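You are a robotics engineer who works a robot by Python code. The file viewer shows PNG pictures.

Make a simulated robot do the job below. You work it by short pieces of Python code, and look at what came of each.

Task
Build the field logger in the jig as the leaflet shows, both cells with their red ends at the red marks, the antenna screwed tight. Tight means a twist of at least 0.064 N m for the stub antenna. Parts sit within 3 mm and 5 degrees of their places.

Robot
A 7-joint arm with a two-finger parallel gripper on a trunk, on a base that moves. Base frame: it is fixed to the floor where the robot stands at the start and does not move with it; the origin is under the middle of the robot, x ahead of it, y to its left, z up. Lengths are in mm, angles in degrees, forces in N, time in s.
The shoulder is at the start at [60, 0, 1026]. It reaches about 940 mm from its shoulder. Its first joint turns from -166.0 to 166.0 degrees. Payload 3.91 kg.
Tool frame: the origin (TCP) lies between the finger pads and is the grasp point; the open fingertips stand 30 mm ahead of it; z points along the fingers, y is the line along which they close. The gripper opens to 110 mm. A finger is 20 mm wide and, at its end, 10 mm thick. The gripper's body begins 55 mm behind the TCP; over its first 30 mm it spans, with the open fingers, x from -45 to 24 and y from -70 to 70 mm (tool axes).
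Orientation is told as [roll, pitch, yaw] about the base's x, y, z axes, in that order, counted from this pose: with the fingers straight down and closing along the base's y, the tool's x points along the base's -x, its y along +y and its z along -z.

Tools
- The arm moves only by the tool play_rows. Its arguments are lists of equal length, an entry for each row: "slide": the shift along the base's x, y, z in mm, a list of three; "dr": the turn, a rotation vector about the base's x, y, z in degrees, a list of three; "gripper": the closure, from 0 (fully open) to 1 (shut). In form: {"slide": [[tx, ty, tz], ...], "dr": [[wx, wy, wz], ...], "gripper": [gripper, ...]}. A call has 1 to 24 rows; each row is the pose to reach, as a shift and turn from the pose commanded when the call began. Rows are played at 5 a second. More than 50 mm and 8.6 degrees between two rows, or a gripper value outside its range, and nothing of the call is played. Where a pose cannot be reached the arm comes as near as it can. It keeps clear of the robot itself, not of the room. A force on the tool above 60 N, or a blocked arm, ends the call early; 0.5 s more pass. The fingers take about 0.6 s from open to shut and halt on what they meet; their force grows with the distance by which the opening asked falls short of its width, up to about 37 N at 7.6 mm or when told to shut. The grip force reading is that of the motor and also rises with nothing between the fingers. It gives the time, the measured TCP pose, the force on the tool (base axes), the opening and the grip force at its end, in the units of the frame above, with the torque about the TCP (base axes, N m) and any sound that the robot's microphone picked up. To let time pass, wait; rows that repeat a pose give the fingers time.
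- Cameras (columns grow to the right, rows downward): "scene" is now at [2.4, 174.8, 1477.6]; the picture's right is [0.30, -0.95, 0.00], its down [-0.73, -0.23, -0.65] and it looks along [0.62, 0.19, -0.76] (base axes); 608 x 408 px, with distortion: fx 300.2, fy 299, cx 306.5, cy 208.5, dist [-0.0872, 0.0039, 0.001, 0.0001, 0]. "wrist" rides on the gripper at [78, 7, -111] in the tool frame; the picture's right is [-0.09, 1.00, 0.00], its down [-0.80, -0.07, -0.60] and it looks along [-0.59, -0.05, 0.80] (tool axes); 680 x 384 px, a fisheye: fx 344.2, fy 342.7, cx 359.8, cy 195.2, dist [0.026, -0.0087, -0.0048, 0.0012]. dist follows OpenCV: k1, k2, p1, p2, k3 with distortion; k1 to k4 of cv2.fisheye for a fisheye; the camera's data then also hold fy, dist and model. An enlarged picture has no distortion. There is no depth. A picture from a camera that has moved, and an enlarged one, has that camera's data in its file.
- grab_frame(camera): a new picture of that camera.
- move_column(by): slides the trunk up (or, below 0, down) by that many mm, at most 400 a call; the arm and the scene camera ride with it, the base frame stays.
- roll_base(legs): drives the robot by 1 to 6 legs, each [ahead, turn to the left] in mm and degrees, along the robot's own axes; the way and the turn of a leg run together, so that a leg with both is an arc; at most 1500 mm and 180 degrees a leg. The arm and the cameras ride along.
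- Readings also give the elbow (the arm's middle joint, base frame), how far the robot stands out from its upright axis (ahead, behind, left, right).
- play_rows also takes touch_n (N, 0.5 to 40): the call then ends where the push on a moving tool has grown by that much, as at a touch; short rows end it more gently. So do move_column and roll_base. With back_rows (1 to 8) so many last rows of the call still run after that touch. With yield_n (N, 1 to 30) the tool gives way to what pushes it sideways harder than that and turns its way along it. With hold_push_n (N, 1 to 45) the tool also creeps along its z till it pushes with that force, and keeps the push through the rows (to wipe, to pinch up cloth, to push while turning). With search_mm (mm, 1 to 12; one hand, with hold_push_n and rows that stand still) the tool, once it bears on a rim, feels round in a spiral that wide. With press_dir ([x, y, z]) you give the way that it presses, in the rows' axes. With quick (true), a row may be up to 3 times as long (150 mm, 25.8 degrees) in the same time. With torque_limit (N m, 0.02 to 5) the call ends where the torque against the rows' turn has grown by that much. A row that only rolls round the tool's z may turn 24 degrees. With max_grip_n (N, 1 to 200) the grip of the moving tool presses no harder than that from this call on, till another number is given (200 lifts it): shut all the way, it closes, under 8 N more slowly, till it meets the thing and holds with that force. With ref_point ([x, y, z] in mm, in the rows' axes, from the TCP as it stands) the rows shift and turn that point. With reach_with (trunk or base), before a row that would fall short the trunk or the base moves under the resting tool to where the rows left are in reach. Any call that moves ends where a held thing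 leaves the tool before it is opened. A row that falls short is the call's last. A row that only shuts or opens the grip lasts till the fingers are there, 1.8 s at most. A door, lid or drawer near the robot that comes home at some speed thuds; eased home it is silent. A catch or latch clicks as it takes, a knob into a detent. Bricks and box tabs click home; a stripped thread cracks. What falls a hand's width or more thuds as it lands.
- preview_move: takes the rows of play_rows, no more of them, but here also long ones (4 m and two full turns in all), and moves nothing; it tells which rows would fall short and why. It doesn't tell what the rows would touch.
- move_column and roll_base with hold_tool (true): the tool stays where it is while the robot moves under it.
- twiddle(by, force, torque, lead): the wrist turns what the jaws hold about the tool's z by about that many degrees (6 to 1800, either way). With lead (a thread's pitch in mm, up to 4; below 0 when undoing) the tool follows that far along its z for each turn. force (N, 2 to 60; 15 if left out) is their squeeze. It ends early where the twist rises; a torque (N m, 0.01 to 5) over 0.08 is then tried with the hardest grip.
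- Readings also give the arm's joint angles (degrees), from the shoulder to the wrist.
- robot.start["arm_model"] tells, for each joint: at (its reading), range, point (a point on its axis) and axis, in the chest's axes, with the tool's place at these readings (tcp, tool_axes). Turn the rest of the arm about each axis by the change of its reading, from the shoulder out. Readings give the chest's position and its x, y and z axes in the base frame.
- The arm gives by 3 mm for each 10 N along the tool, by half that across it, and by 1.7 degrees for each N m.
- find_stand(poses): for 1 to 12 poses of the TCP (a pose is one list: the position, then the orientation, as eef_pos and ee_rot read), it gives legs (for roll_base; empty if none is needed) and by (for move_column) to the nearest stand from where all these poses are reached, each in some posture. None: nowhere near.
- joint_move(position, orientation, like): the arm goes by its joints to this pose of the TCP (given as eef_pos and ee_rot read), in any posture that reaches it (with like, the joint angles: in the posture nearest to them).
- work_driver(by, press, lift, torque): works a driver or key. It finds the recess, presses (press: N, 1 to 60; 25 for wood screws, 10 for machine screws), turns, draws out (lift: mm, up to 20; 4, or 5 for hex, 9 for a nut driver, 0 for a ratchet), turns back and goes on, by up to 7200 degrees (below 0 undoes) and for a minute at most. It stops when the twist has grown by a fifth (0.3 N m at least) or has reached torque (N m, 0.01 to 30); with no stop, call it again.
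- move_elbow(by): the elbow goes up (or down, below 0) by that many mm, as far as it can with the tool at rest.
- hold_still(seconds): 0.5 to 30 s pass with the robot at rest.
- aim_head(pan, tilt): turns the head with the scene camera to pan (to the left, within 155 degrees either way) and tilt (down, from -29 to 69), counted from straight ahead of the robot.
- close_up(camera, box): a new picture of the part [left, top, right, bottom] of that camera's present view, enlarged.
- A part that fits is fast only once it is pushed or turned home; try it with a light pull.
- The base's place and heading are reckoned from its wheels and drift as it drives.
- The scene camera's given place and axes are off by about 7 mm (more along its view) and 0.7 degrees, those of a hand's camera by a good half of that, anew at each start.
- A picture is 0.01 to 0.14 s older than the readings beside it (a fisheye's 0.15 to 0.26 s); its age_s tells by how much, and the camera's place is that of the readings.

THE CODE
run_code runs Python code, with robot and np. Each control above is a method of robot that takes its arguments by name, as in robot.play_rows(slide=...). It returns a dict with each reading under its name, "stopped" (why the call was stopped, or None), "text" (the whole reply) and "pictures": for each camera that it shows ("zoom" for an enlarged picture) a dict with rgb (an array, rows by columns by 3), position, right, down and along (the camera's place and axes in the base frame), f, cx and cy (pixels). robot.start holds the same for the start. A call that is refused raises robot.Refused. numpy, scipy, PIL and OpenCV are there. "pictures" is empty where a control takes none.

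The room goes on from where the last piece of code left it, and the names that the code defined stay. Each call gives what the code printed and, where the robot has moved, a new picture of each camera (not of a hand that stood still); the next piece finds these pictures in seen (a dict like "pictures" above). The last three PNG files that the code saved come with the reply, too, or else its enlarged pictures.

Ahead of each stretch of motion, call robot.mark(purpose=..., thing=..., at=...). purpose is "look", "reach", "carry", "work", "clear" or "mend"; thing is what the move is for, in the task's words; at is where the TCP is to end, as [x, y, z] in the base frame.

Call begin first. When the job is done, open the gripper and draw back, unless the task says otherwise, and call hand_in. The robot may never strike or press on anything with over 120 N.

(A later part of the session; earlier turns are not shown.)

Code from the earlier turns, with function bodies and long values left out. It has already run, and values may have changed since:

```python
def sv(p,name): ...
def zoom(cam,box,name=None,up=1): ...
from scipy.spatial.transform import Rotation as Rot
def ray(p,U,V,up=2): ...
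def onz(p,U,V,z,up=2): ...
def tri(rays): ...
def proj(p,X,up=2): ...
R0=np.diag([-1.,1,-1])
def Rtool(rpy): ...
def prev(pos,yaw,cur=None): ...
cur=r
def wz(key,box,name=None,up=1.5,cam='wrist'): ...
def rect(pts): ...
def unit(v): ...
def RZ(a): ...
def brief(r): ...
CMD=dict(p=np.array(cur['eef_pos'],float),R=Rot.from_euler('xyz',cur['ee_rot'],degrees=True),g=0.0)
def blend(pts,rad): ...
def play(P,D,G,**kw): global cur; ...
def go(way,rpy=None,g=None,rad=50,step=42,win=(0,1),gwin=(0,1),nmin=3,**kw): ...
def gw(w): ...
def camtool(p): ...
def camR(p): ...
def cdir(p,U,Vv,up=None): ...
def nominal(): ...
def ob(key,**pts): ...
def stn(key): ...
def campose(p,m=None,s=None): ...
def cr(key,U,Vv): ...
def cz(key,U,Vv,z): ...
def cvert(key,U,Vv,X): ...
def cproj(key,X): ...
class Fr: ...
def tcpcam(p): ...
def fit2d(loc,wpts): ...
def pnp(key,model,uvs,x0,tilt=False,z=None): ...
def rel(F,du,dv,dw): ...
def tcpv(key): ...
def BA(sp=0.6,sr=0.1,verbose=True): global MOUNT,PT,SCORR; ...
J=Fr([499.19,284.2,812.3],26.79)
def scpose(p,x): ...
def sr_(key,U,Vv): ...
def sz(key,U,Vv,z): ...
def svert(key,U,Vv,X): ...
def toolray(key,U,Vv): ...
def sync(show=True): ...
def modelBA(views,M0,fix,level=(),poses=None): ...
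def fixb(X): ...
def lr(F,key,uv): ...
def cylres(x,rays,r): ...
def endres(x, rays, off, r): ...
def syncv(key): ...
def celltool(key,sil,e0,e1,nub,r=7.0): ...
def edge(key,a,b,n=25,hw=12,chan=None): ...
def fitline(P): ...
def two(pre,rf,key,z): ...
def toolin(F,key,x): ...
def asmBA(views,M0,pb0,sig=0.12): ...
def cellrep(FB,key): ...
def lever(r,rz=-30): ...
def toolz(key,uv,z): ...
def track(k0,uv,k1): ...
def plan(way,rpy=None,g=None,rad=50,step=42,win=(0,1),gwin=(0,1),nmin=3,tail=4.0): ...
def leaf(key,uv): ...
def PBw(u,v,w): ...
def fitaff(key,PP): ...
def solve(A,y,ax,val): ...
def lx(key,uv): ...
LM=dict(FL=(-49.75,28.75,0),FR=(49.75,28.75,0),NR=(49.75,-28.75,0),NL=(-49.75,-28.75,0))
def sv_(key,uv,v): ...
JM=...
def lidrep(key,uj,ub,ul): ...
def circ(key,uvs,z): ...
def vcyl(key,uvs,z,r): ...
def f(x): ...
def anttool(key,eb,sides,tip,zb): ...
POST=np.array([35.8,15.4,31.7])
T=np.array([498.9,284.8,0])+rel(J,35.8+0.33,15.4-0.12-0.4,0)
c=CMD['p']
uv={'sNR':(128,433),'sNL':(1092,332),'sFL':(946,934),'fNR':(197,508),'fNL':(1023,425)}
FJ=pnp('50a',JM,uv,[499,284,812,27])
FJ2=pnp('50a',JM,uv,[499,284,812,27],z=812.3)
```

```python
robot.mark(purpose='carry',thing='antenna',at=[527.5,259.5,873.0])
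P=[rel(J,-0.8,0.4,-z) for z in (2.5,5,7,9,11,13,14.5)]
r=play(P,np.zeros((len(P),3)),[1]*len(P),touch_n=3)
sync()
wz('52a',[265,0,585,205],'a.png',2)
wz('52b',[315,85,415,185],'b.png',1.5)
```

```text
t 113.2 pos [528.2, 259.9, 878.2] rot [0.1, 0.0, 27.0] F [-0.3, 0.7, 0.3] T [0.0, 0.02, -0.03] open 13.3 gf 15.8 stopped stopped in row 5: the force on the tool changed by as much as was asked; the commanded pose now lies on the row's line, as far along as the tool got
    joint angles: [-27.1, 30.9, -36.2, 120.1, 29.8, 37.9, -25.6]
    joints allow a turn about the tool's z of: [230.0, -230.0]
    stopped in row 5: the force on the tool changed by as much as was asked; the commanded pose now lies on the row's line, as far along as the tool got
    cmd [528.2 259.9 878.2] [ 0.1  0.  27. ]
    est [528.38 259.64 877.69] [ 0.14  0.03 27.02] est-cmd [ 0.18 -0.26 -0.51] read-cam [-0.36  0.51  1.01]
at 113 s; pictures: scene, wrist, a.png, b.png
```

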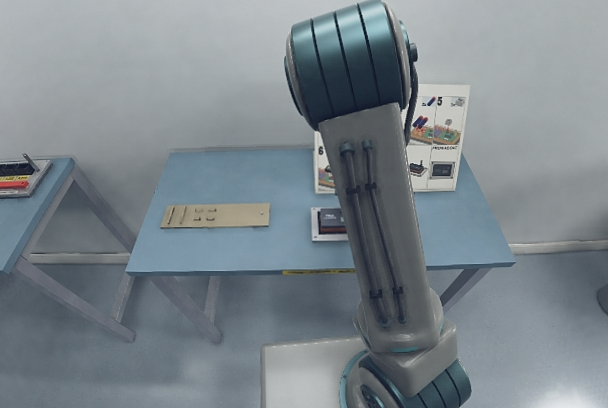

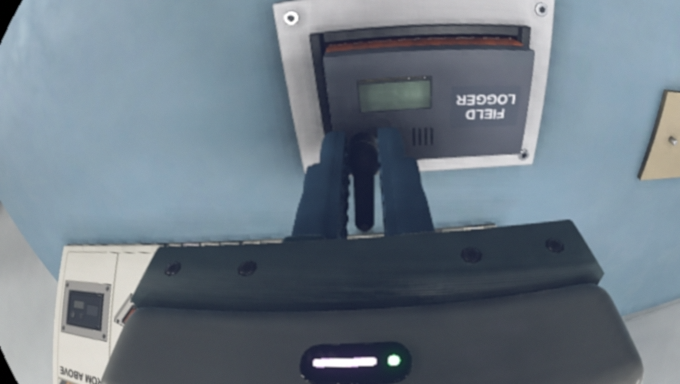

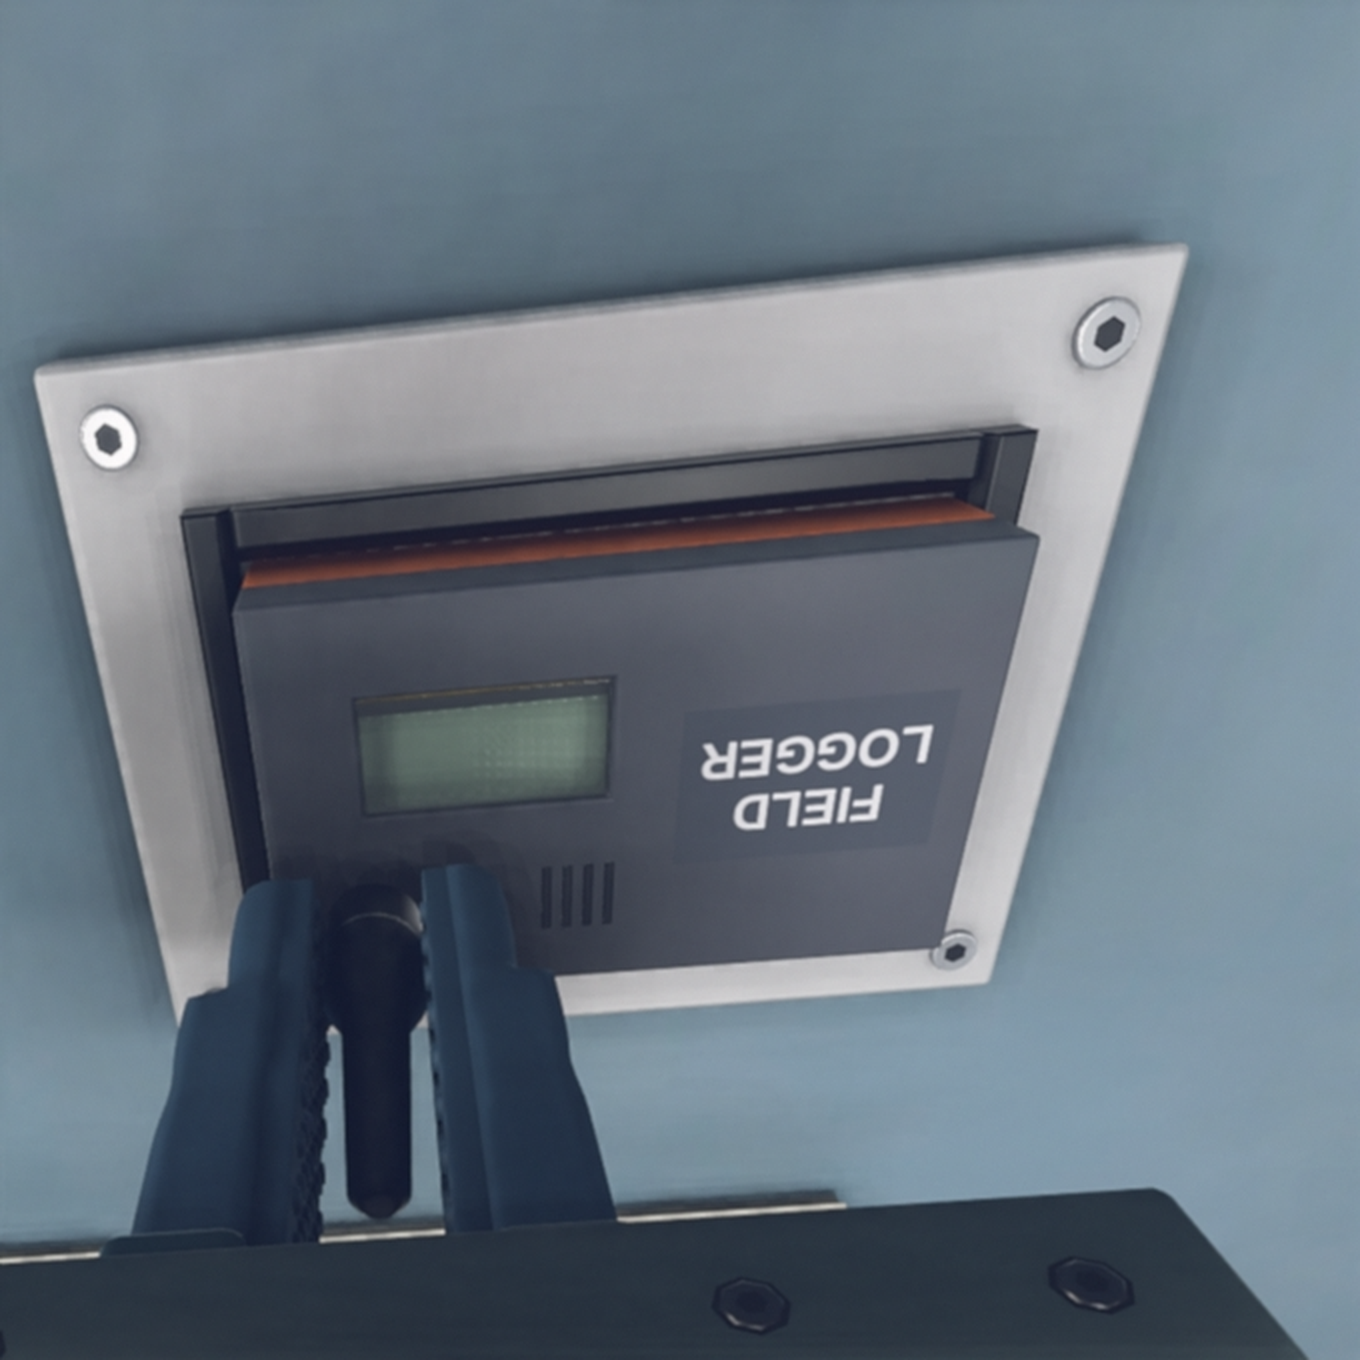

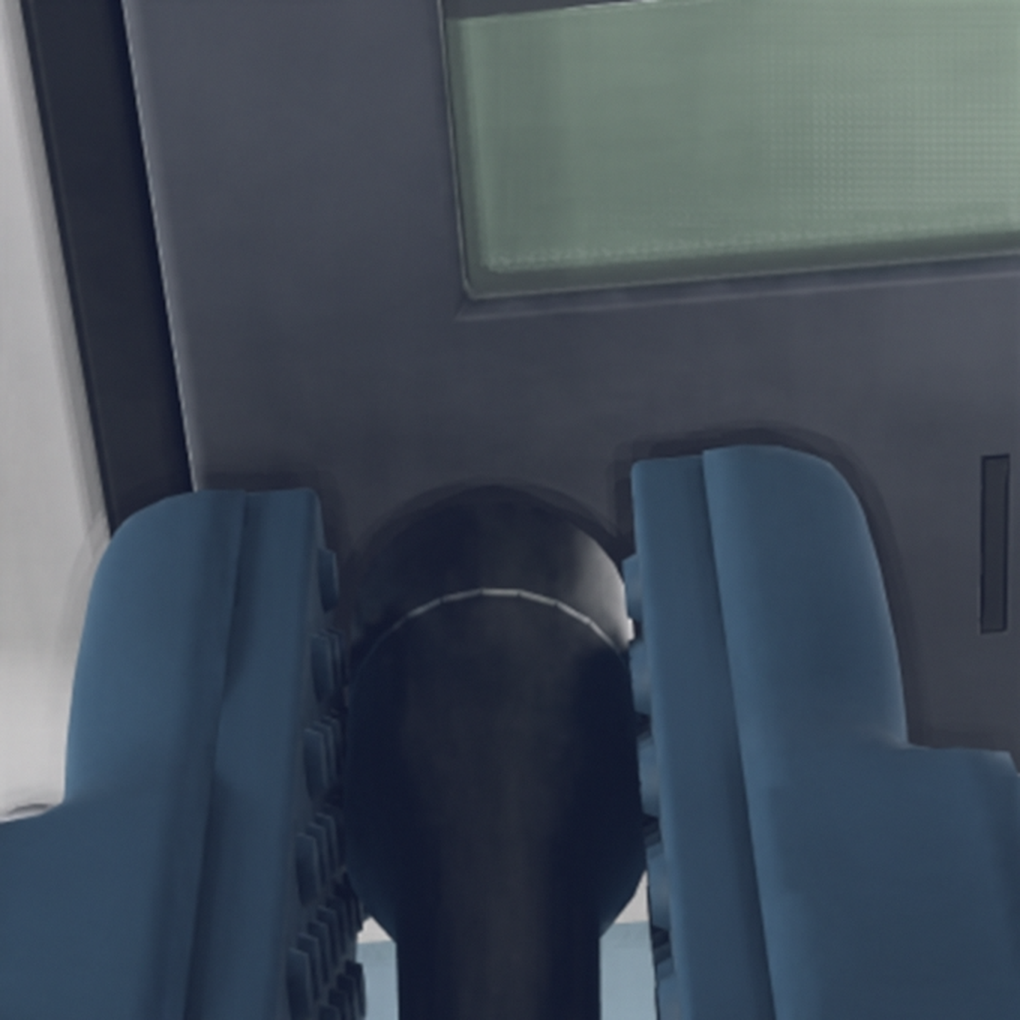

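```python
uv={'sNR':(108,438),'sNL':(1109,333),'sFL':(955,952),'fNR':(181,516),'fNL':(1036,430)}
FJ=pnp('52a',JM,uv,[499,284,812,27])
print(toolin(FJ,'52a',[-0.5,0.06,33.7]))
uvl={'NR':(232,614),'NL':(1039,537),'FL':(942,947)}
FL=pnp('52a',LM,uvl,[499,284,838,27])
print(toolin(FL,'52a',[-0.5,0.06,33.7]))
FL0=pnp('51a',LM,{'NR':(248,600),'NL':(1023,525),'FL':(933,927)},[499,284,838,27])
print(toolin(FL0,'51a',[-0.5,0.06,33.7]))
print(cur['text'])
```

```text
pnp 52a [499.3  284.12 811.81  26.83] res [0.08 0.09 0.12 0.15 0.18]
[35.11 15.4  31.68]
pnp 52a [499.83 284.75 838.73  26.95] res [0.09 0.18 0.15]
[35.46 14.58  4.76]
pnp 51a [500.01 286.58 838.24  26.79] res [0.09 0.18 0.17]
[36.8  14.44 11.7 ]
time_s: 113.2
eef_pos: [528.2, 259.9, 878.2]
ee_rot: [0.1, 0.0, 27.0]
contact_force: [-0.3, 0.7, 0.3]
wrist_torque: [0.0, 0.02, -0.03]
opening: 13.3
grasp_force: 15.8
joint angles: [-27.1, 30.9, -36.2, 120.1, 29.8, 37.9, -25.6]
elbow: [288.5, 234.1, 1338.5]
joints allow a turn about the tool's z of: [230.0, -230.0]
trunk travel left (down, up): [-473.0, 137.0]
robot x, y, heading: [99.0, 29.7, 30.7]
stands out: [546.0, 254.0, 258.0, 258.0]
chest position: [98.9, 28.5, 1025.9]
chest axes: [[0.8597, 0.5108, 0.0], [-0.5108, 0.8597, -0.0001], [0.0, 0.0001, 1.0]]
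head pan, tilt: [-4.9, 51.9]
stopped in row 5: the force on the tool changed by as much as was asked; the commanded pose now lies on the row's line, as far along as the tool got
at 113 s; pictures: none, as the robot has not moved
```

```python
r=play(np.zeros((2,3)),np.zeros((2,3)),[1,1],hold_push_n=6,search_mm=2)
sync()
wz('53a',[265,0,585,205],'a.png',2)
wz('53b',[315,85,415,185],'b.png',1.5)
```

```text
t 130.2 pos [526.4, 259.9, 877.0] rot [-0.1, -0.3, 25.6] F [3.2, -2.7, 7.5] T [-0.07, -0.06, 0.04] open 13.4 gf 16.0 stopped None
    mean force: [0.23, -0.39, 5.66]
    joint angles: [-26.0, 30.1, -34.3, 120.6, 27.9, 36.7, -22.3]
    joints allow a turn about the tool's z of: [230.0, -230.0]
    the tool went since the first touch: [-1.4, 0.4, -0.3]
    cmd [526.4 259.9 877. ] [-0.1 -0.3 25.6]
    est [526.66 259.75 877.03] [-0.15 -0.31 25.6 ] est-cmd [ 0.26 -0.15  0.03] read-cam [-0.52  0.29 -0.06]
at 130 s; pictures: scene, wrist, a.png, b.png
```

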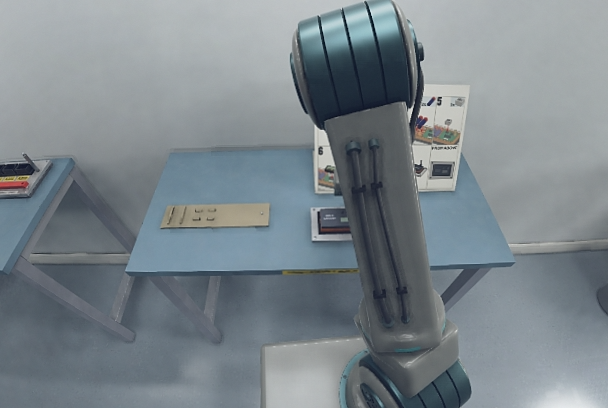

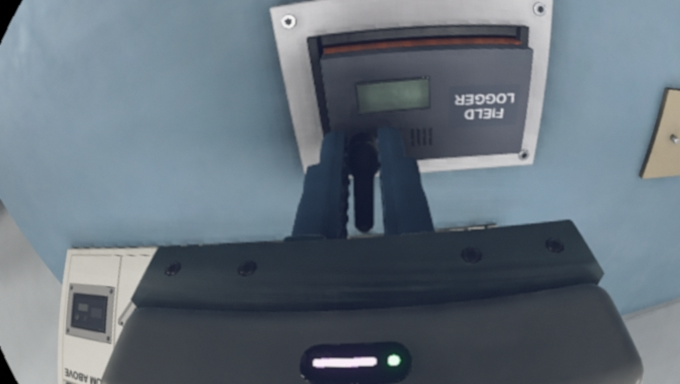

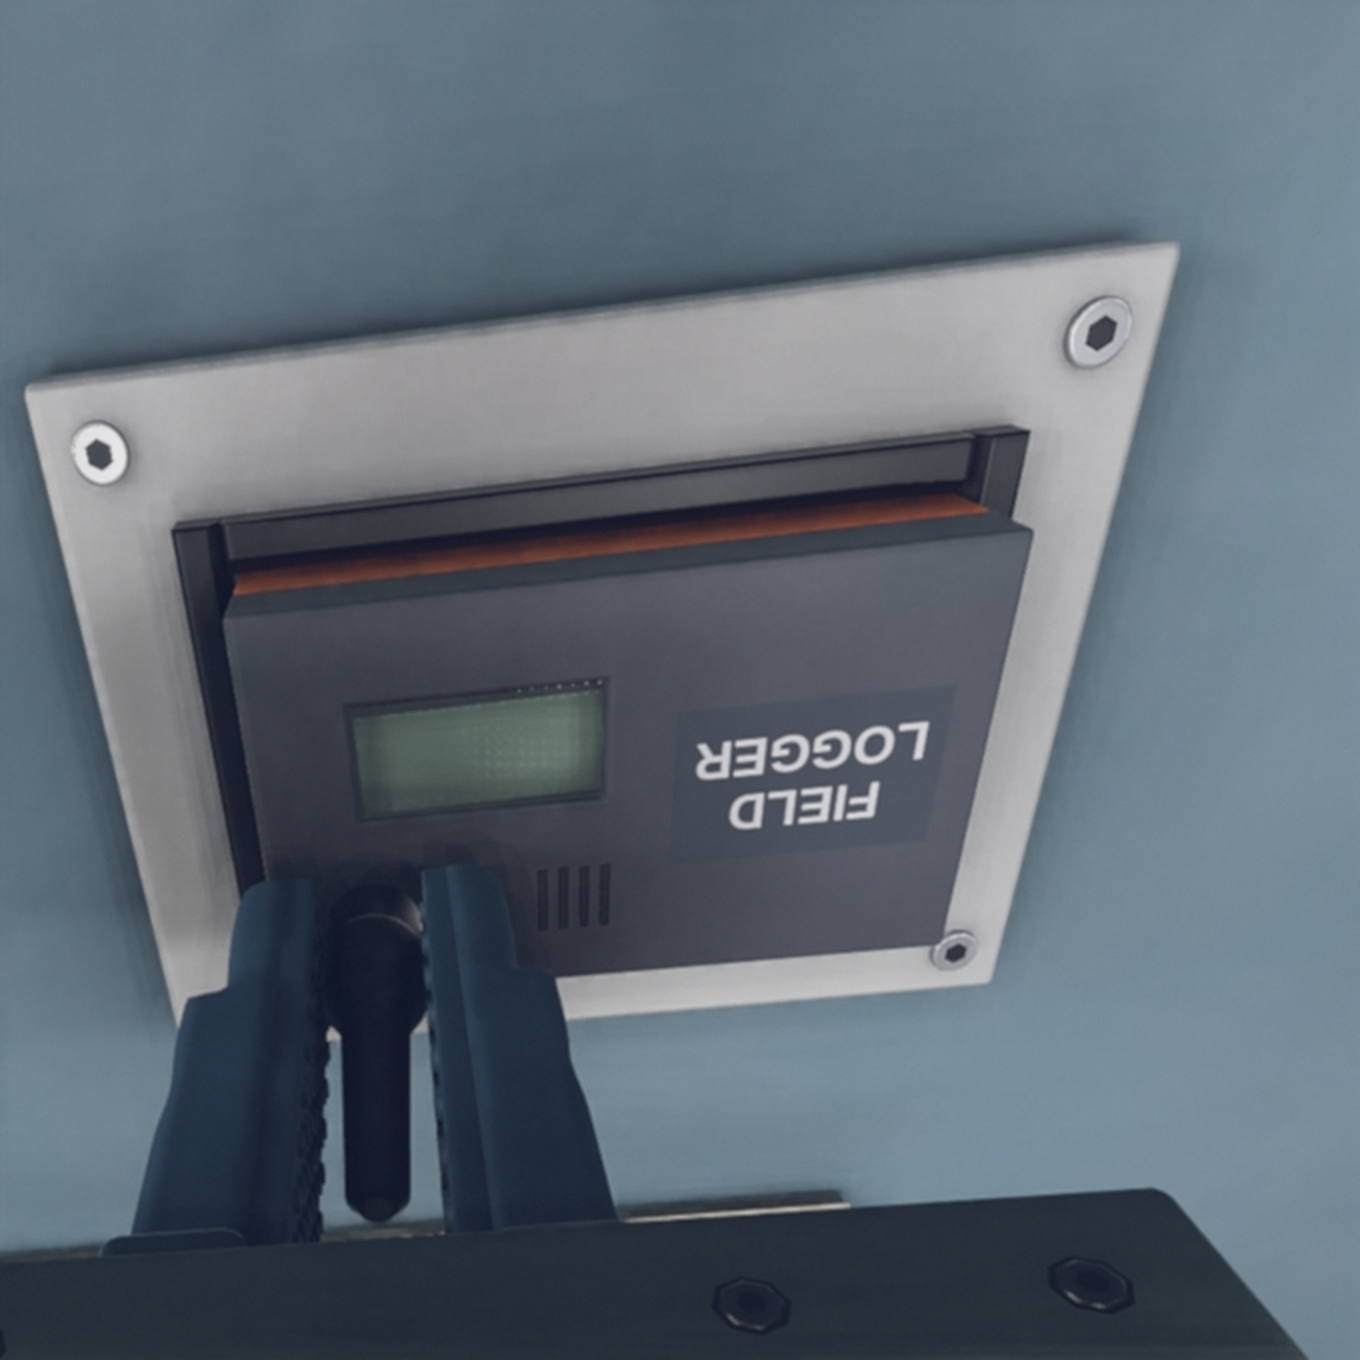

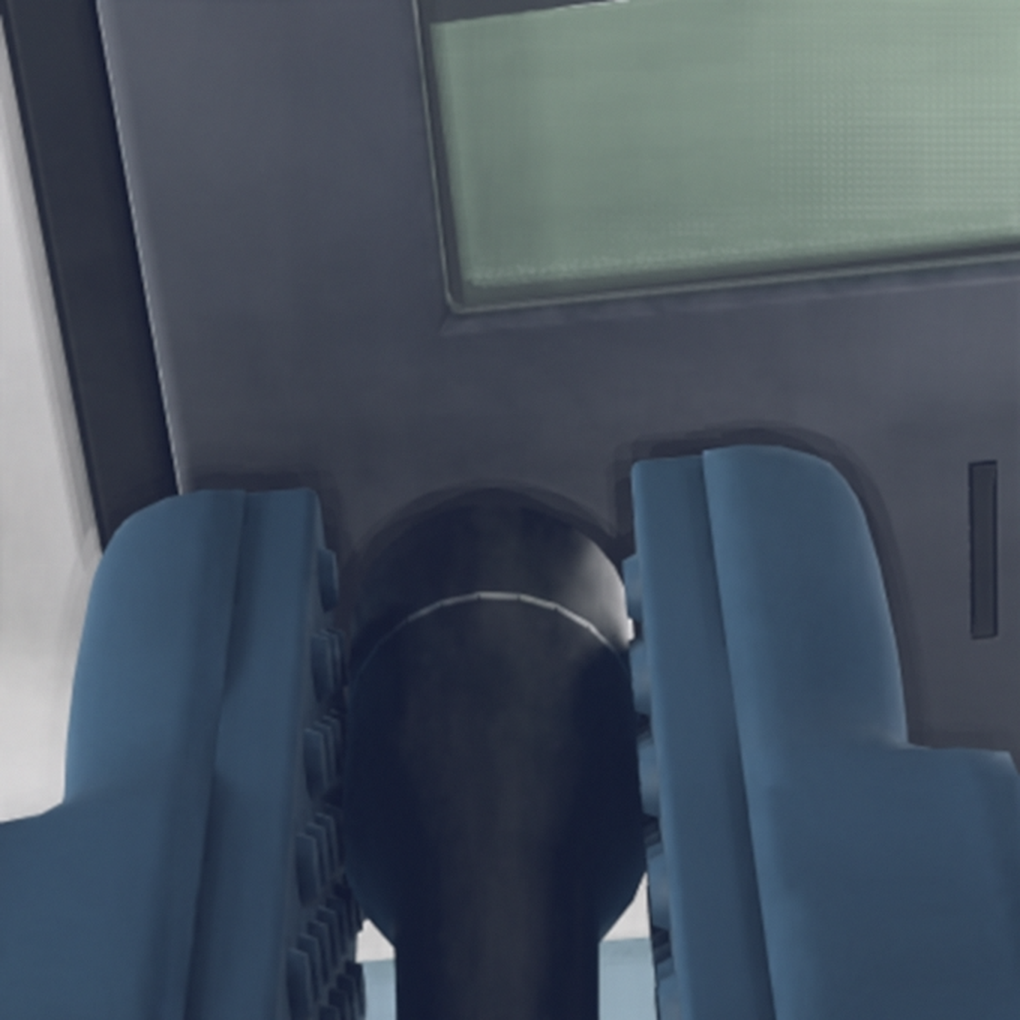

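```python
uv={'sNR':(99,454),'sNL':(1100,332),'sFL':(955,952),'fNR':(173,531),'fNL':(1029,431)}
FJ=pnp('53a',JM,uv,[499,284,812,27])
print(toolin(FJ,'53a',[-0.5,0.06,33.7]))
uvl={'NR':(222,619),'NL':(1032,532),'FL':(942,944)}
FL=pnp('53a',LM,uvl,[499,284,838,27])
print(toolin(FL,'53a',[-0.5,0.06,33.7]), 'lid in jig',FJ.loc(FL.w(0,0,0)))
# window corner (near the antenna) in the b-zooms, against the antenna's bottom
for k,uvw in (('51b',(497,246)),('52b',(470,300)),('53b',(456,314))):
    t,R=tcpv(k); o,d=cr(k,*uvw)
    print(k,t)
```

```text
pnp 53a [499.93 284.4  811.64  26.28] res [0.12 0.14 0.14 0.21 0.05]
[34.25 13.91 31.72]
pnp 53a [499.39 284.63 838.69  26.3 ] res [0.13 0.26 0.23]
[34.69 14.29  4.67] lid in jig [-0.44 -0.39 27.05]
51b [529.12 259.89 883.64]
52b [528.56 259.39 877.19]
53b [526.92 259.61 877.06]
at 130 s; pictures: none, as the robot has not moved
```

```python
robot.mark(purpose='work',thing='antenna',at=[527.9,258.6,876.6])
Rc=CMD['R']; Rup=Rot.from_euler('z',Rc.as_euler('xyz',degrees=True)[2],degrees=True); fix=Rup*Rc.inv()
ref=(Rc.as_matrix()@R0@np.array([-0.5,0.06,33.7]))
print(ref)
sh=rel(J,1.7,0.7,0)
angs=[0,4,12]+list(np.linspace(30,210,10))
P=[sh*0.6]+[sh]*(len(angs)-1)
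D=[(Rot.from_euler('z',-a,degrees=True)*fix) for a in angs]
# rotation vectors beyond 180 degrees keep their sense
DV=[]
for a,d in zip(angs,D):
    v=d.as_rotvec(degrees=True)
    if a>180: n=np.linalg.norm(v); v=-v/n*(360-n)
    DV.append(v)
print(np.round(DV,2))
pv=robot.preview_move(slide=np.round(P,3).tolist(),dr=np.round(DV,3).tolist(),gripper=[1]*len(P)); print(pv['text'])
```

```text
[  0.63   0.27 -33.7 ]
[[  -0.      0.35    0.  ]
 [   0.01    0.35   -4.  ]
 [   0.04    0.34  -12.  ]
 [   0.09    0.34  -30.  ]
 [   0.15    0.32  -50.  ]
 [   0.21    0.3   -70.  ]
 [   0.27    0.27  -90.  ]
 [   0.33    0.23 -110.  ]
 [   0.39    0.18 -130.  ]
 [   0.45    0.12 -150.  ]
 [   0.51    0.05 -170.  ]
 [   0.57   -0.05 -190.  ]
 [   0.63   -0.17 -210.  ]]
every row is in reach
at 130 s; pictures: scene, wrist
```

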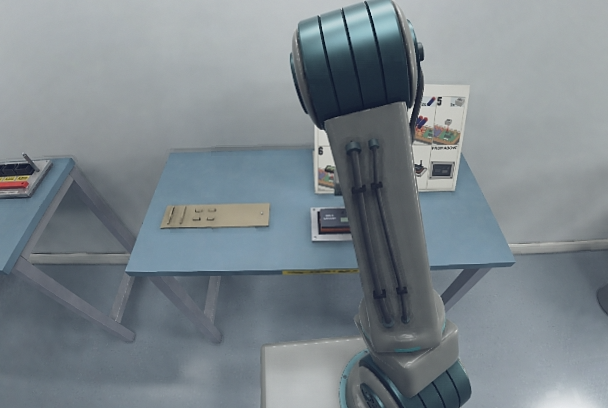

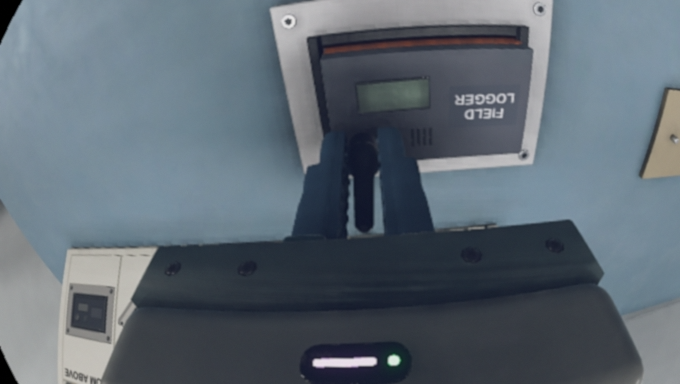

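```python
r=play(P,DV,[1]*len(P),hold_push_n=5,ref_point=np.round(ref,2).tolist(),torque_limit=0.1)
sync()
wz('54a',[215,0,535,205],'a.png',2)
wz('54b',[315,85,415,185],'b.png',1.5)
```

```text
t 133.3 pos [527.6, 261.1, 876.3] rot [0.1, 0.3, 176.7] F [1.3, -0.9, 2.4] T [-0.06, -0.02, -0.01] open 13.3 gf 16.2 stopped None
    joint angles: [-50.8, 53.4, -72.4, 120.1, 62.8, 59.2, 158.1]
    joints allow a turn about the tool's z of: [20.0, -360.0]
    cmd [527.6 261.1 876.3] [  0.1   0.3 176.7]
    est [527.85 259.03 876.31] [  0.07   0.25 176.69] est-cmd [ 0.25 -2.07  0.01] read-cam [-0.49  4.15 -0.03]
at 133 s; pictures: scene, wrist, a.png, b.png
```

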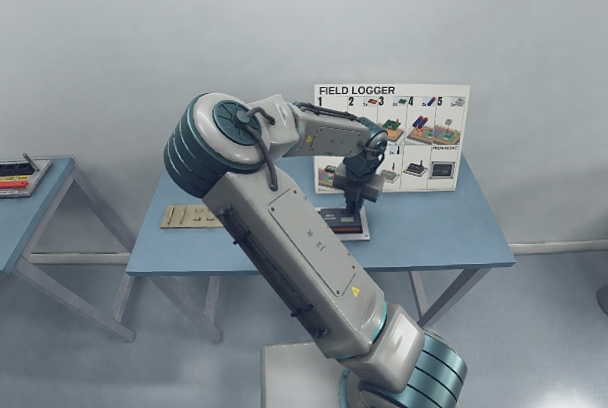

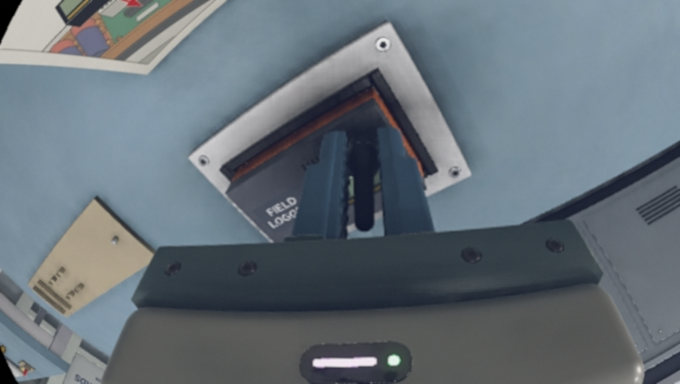

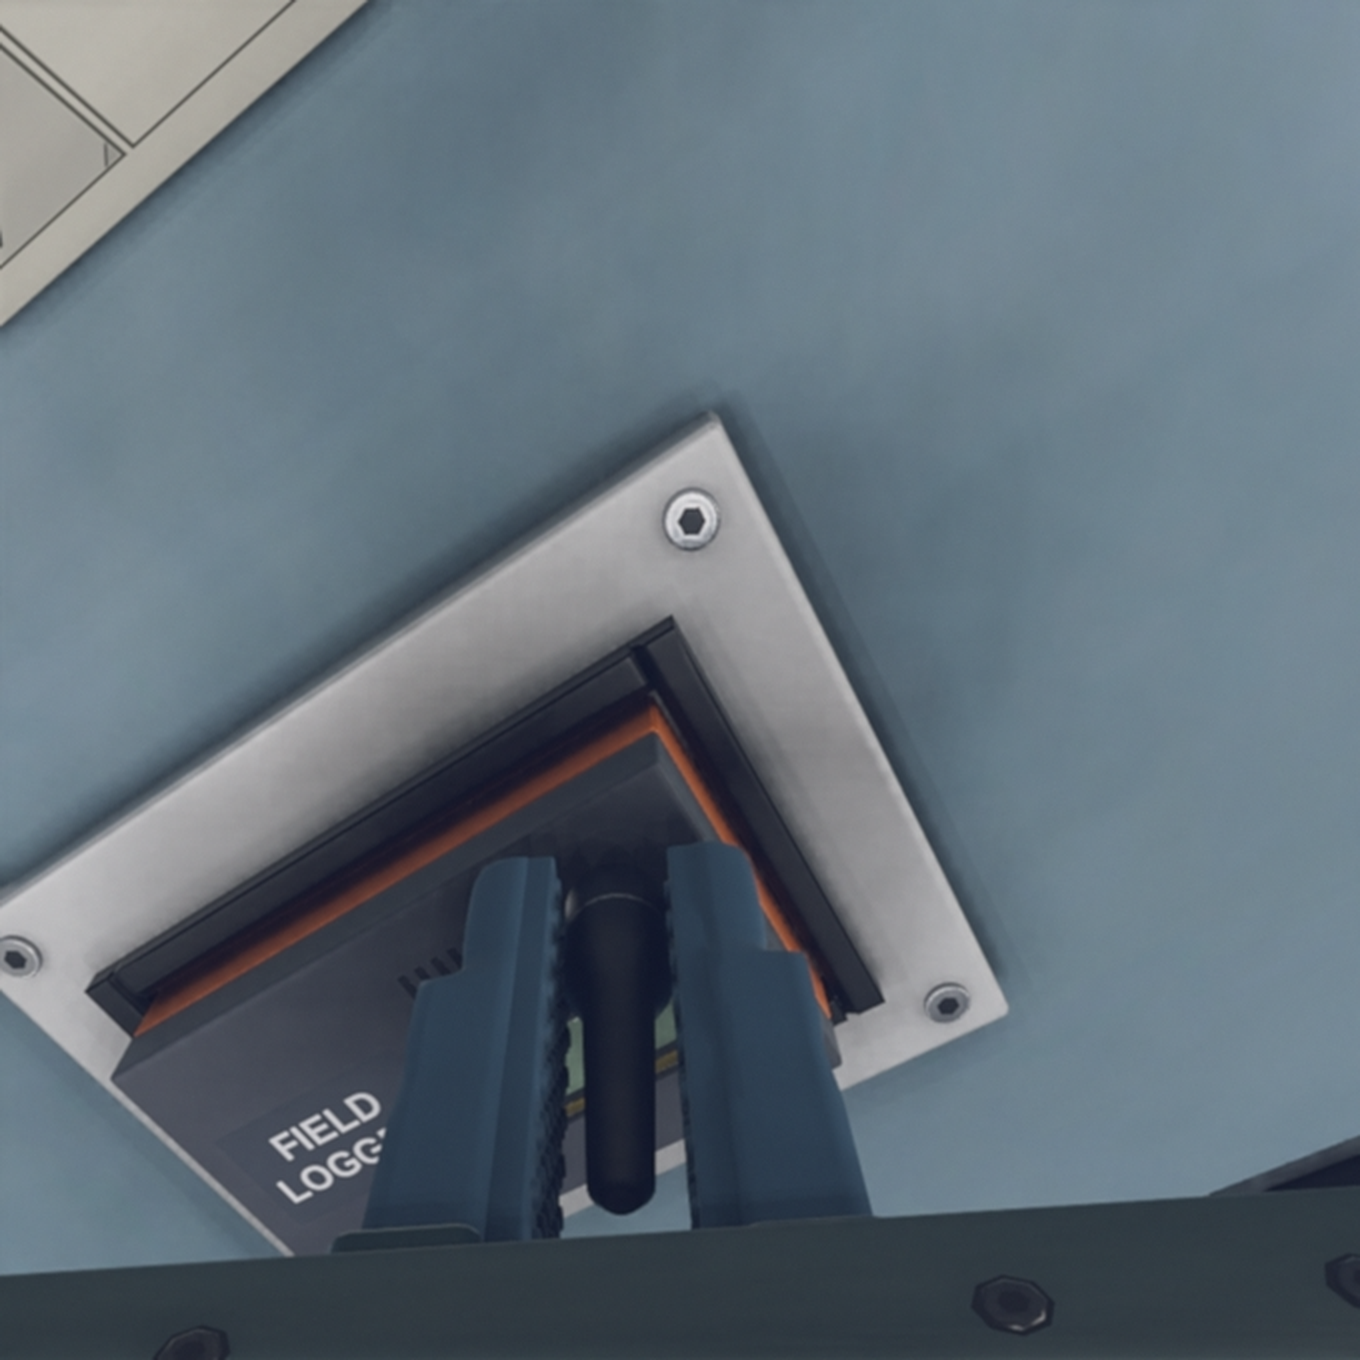

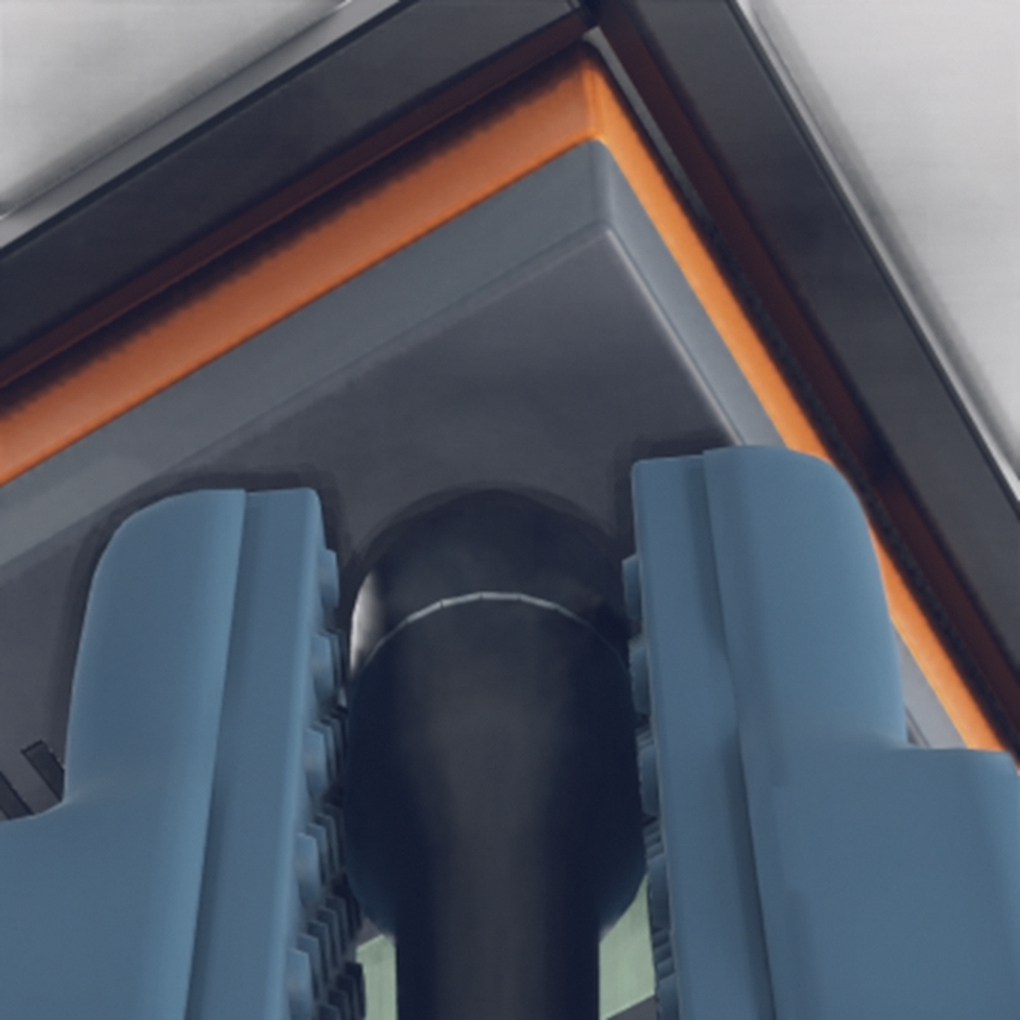

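```python
uv={'sFR':(691,520),'sFL':(15,958),'sNR':(947,1003),'fFR':(672,617),'fFL':(88,992),'fNR':(884,1002)}
FJ=pnp('54a',JM,uv,[499,284,812,27])
print(toolin(FJ,'54a',[-0.5,0.06,33.7]))
uvl={'FR':(657,767),'FL':(112,1078),'NR':(842,1063)}
FL=pnp('54a',LM,uvl,[499,284,838,27])
print(toolin(FL,'54a',[-0.5,0.06,33.7]), 'lid in jig',FJ.loc(FL.w(0,0,0)))
wz('54s',[312,165,388,245],'b.png',2,'scene')
```

```text
pnp 54a [501.22 283.21 811.73  23.04] res [0.16 0.15 0.16 0.94 0.56 0.56]
[34.58 14.07 30.89]
pnp 54a [499.32 283.67 837.3   22.77] res [0.41 0.19 0.35]
[35.67 15.81  5.33] lid in jig [-1.17 -1.57 25.57]
at 133 s; pictures: b.png
```

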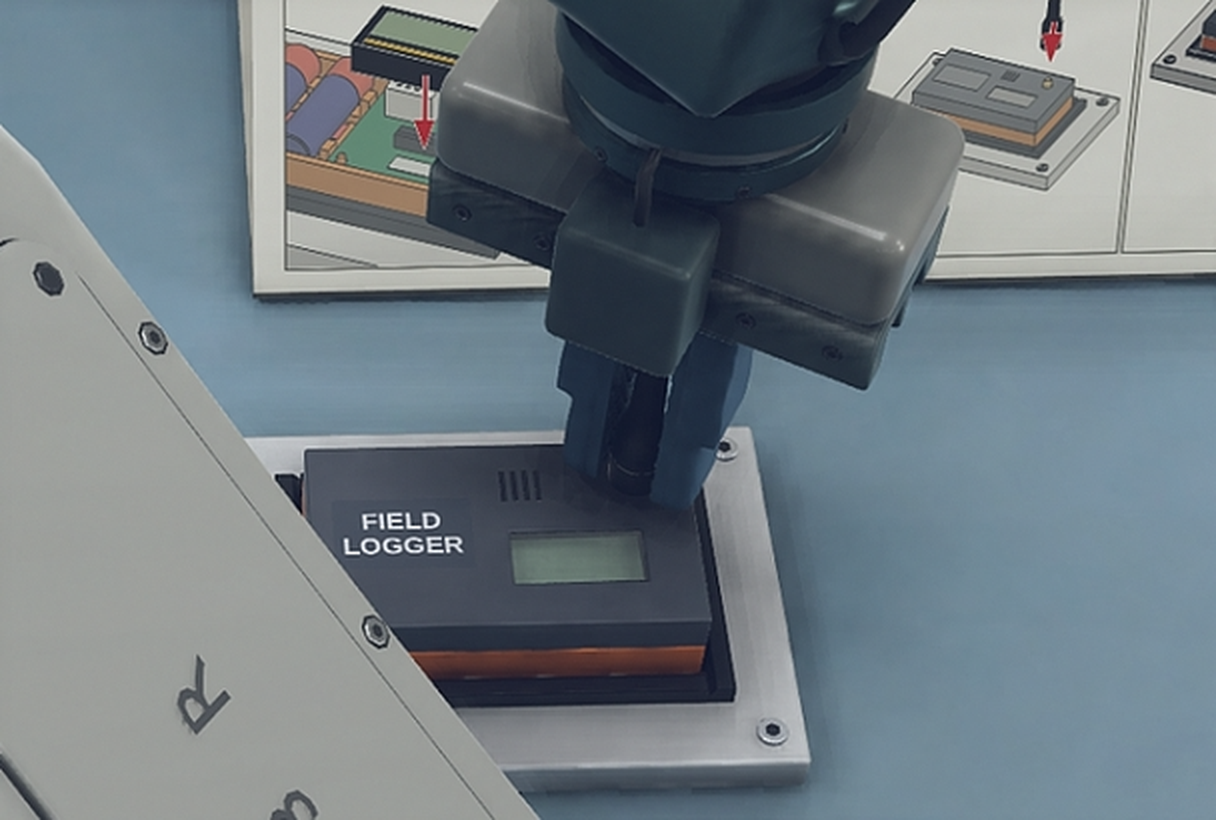

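```python
r=robot.hold_still(seconds=0.5); cur=r; print(r['text'])
wz('55a',[200,0,520,205],'a.png',2)
wz('55b',[315,85,415,185],'b.png',1.5)
```

```text
time_s: 133.8
eef_pos: [527.6, 261.3, 876.3]
ee_rot: [0.2, 0.3, 176.7]
contact_force: [1.6, -1.9, 2.6]
mean force: [1.69, -1.42, 2.46]
wrist_torque: [-0.03, 0.02, 0.01]
opening: 13.3
grasp_force: 15.8
joint angles: [-50.8, 53.5, -72.4, 120.1, 62.8, 59.2, 158.2]
elbow: [229.7, 359.6, 1245.4]
trunk travel left (down, up): [-473.0, 137.0]
robot x, y, heading: [99.0, 29.7, 30.7]
stands out: [574.0, 254.0, 301.0, 258.0]
chest position: [98.9, 28.4, 1026.0]
chest axes: [[0.8598, 0.5106, 0.0001], [-0.5106, 0.8598, 0.0], [0.0, -0.0001, 1.0]]
head pan, tilt: [-4.9, 51.9]
at 134 s; pictures: scene, wrist, a.png, b.png
```

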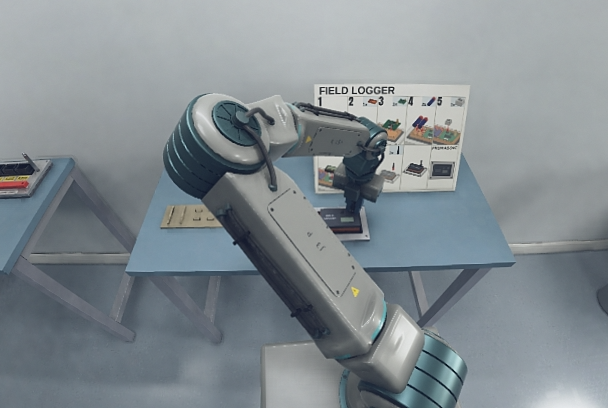

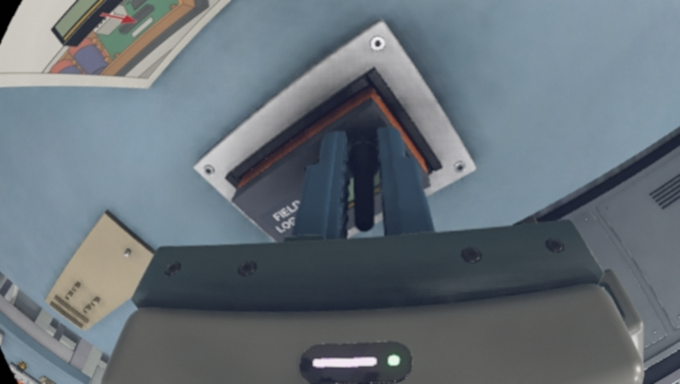

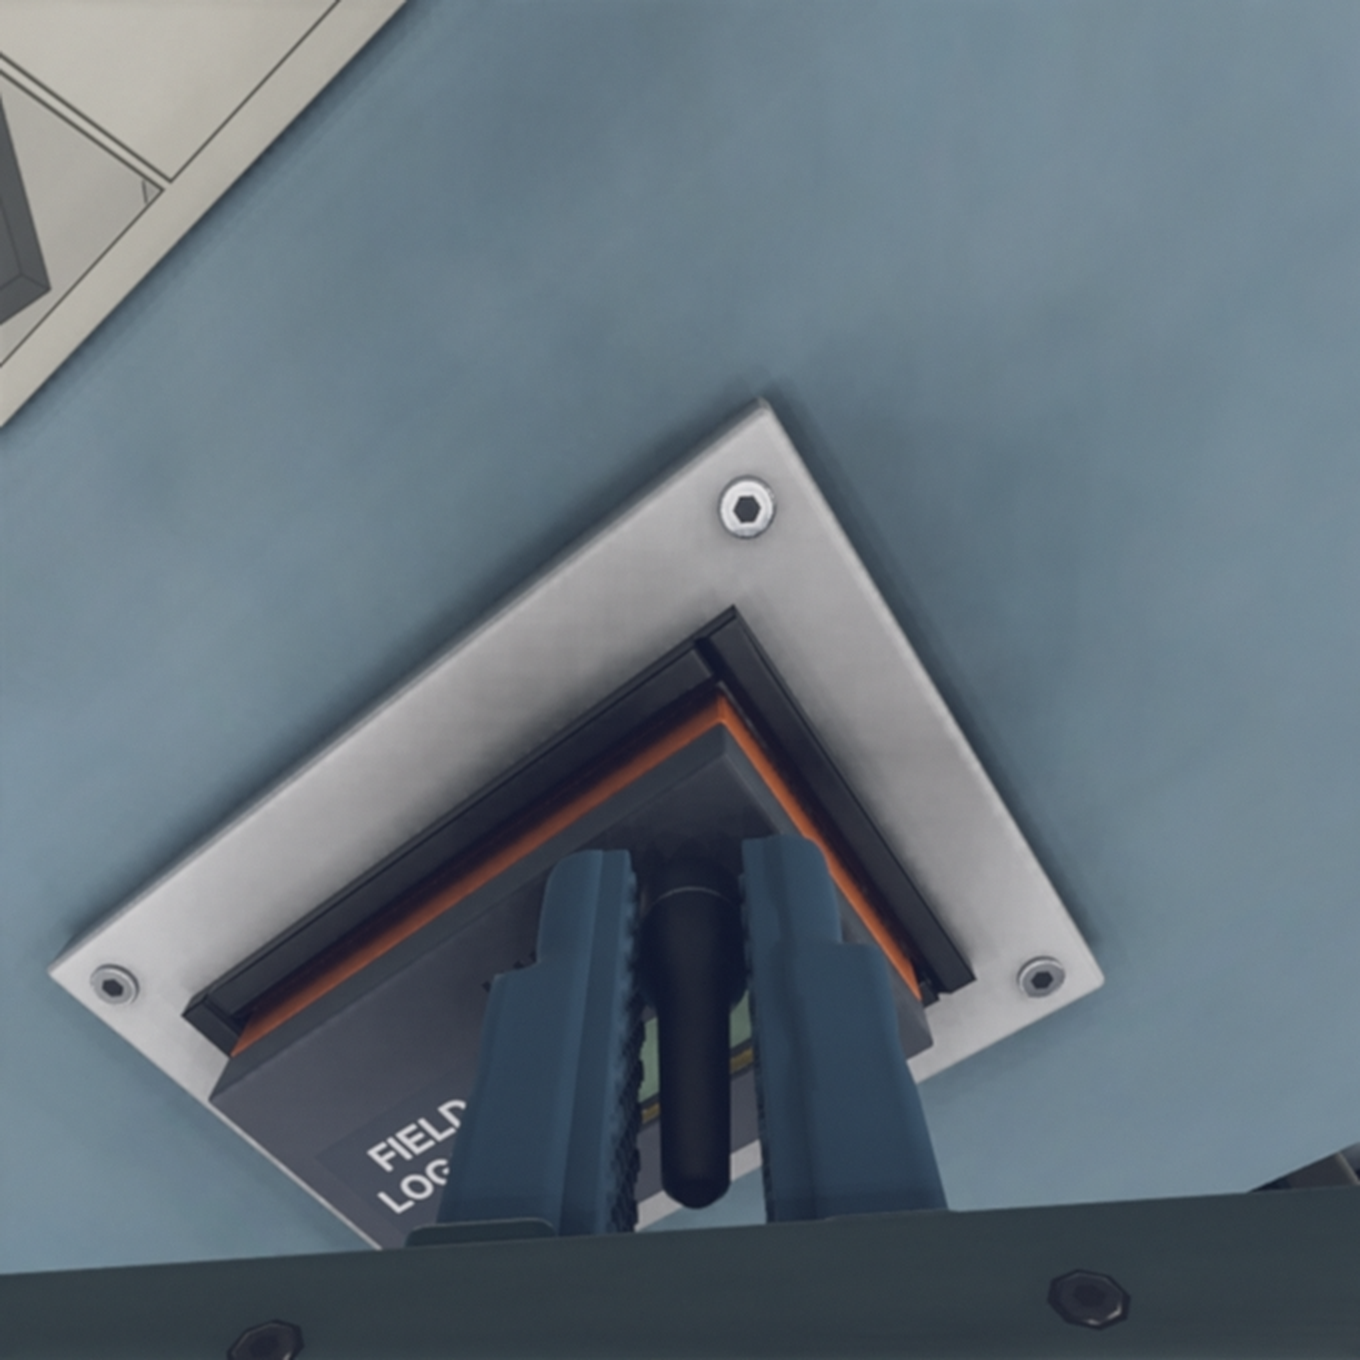

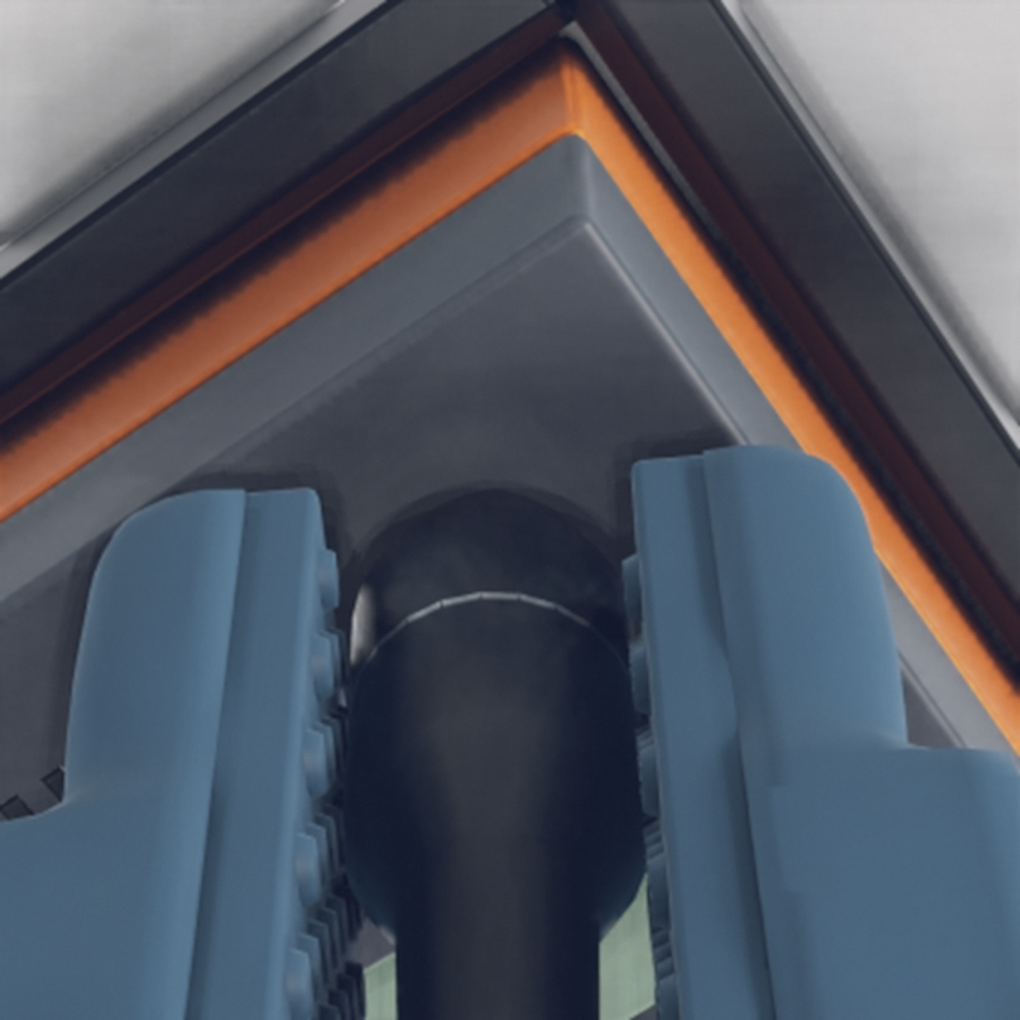

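```python
uv={'sFR':(746,509),'sFL':(112,987),'sNR':(1042,979),'fFR':(734,605),'fFL':(183,1017),'fNR':(975,980)}
for tilt in (False,True):
    FJ=pnp('55a',JM,uv,[499,284,812,27],tilt=tilt)
    print(toolin(FJ,'55a',[-0.5,0.06,33.7]))
uvl={'FR':(726,755),'FL':(210,1102),'NR':(932,1042)}
FL=pnp('55a',LM,uvl,[499,284,838,27])
print(toolin(FL,'55a',[-0.5,0.06,33.7]), 'lid in jig',FJ.loc(FL.w(0,0,0)))
```

```text
pnp 55a [499.61 281.36 812.23  26.88] res [0.28 0.09 0.24 1.16 0.52 0.5 ]
[34.33 14.13 30.38]
pnp 55a [498.78 281.44 811.76  26.7    0.66   4.18] res [0.48 0.42 0.34 0.45 0.39 0.33]
[33.35 13.02 33.15]
pnp 55a [497.8  281.63 837.66  26.87] res [0.39 0.24 0.41]
[35.39 15.62  4.95] lid in jig [-1.72 -2.34 25.75]
at 134 s; pictures: none, as the robot has not moved
```

```python
robot.mark(purpose='work',thing='antenna',at=[528.5,260.5,873.0])
r=play([rel(J,1.0,0.6,0.2)],[[0,0,0]],[1])
r=robot.twiddle(by=1800,force=15,torque=0.1,lead=0.7); cur=r; print(r['text'])
wz('56a',[200,0,520,205],'a.png',2)
wz('56b',[315,85,415,185],'b.png',1.5)
wz('56s',[312,165,388,245],'c.png',2,'scene')
```

```text
t 134.2 pos [527.7, 261.2, 876.3] rot [0.1, 0.3, 176.7] F [-0.3, 1.4, 2.3] T [0.05, 0.03, -0.05] open 13.3 gf 16.1 stopped None
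    joint angles: [-50.7, 53.4, -72.3, 120.1, 62.9, 59.2, 158.0]
    joints allow a turn about the tool's z of: [20.0, -360.0]
    cmd [528.83 258.4  876.51] [  0.07   0.25 176.69]
time_s: 196.5
eef_pos: [526.5, 260.5, 874.4]
ee_rot: [-0.2, -0.4, 176.5]
contact_force: [0.0, 0.5, -0.1]
mean force: [0.16, -0.05, -0.03]
wrist_torque: [-0.03, -0.02, -0.01]
opening: 22.3
grasp_force: 0.0
joint angles: [-41.9, 40.7, -56.7, 119.9, 48.6, 46.9, 169.0]
elbow: [259.5, 299.9, 1300.1]
trunk travel left (down, up): [-473.0, 137.0]
robot x, y, heading: [99.0, 29.7, 30.7]
stands out: [574.0, 254.0, 258.0, 258.0]
chest position: [98.9, 28.6, 1025.7]
chest axes: [[0.8597, 0.5108, -0.0001], [-0.5108, 0.8597, -0.0001], [0.0, 0.0001, 1.0]]
head pan, tilt: [-4.9, 51.9]
fingers rolled: 1080.0
strokes: 7
at 197 s; pictures: scene, wrist, a.png, b.png, c.png
```

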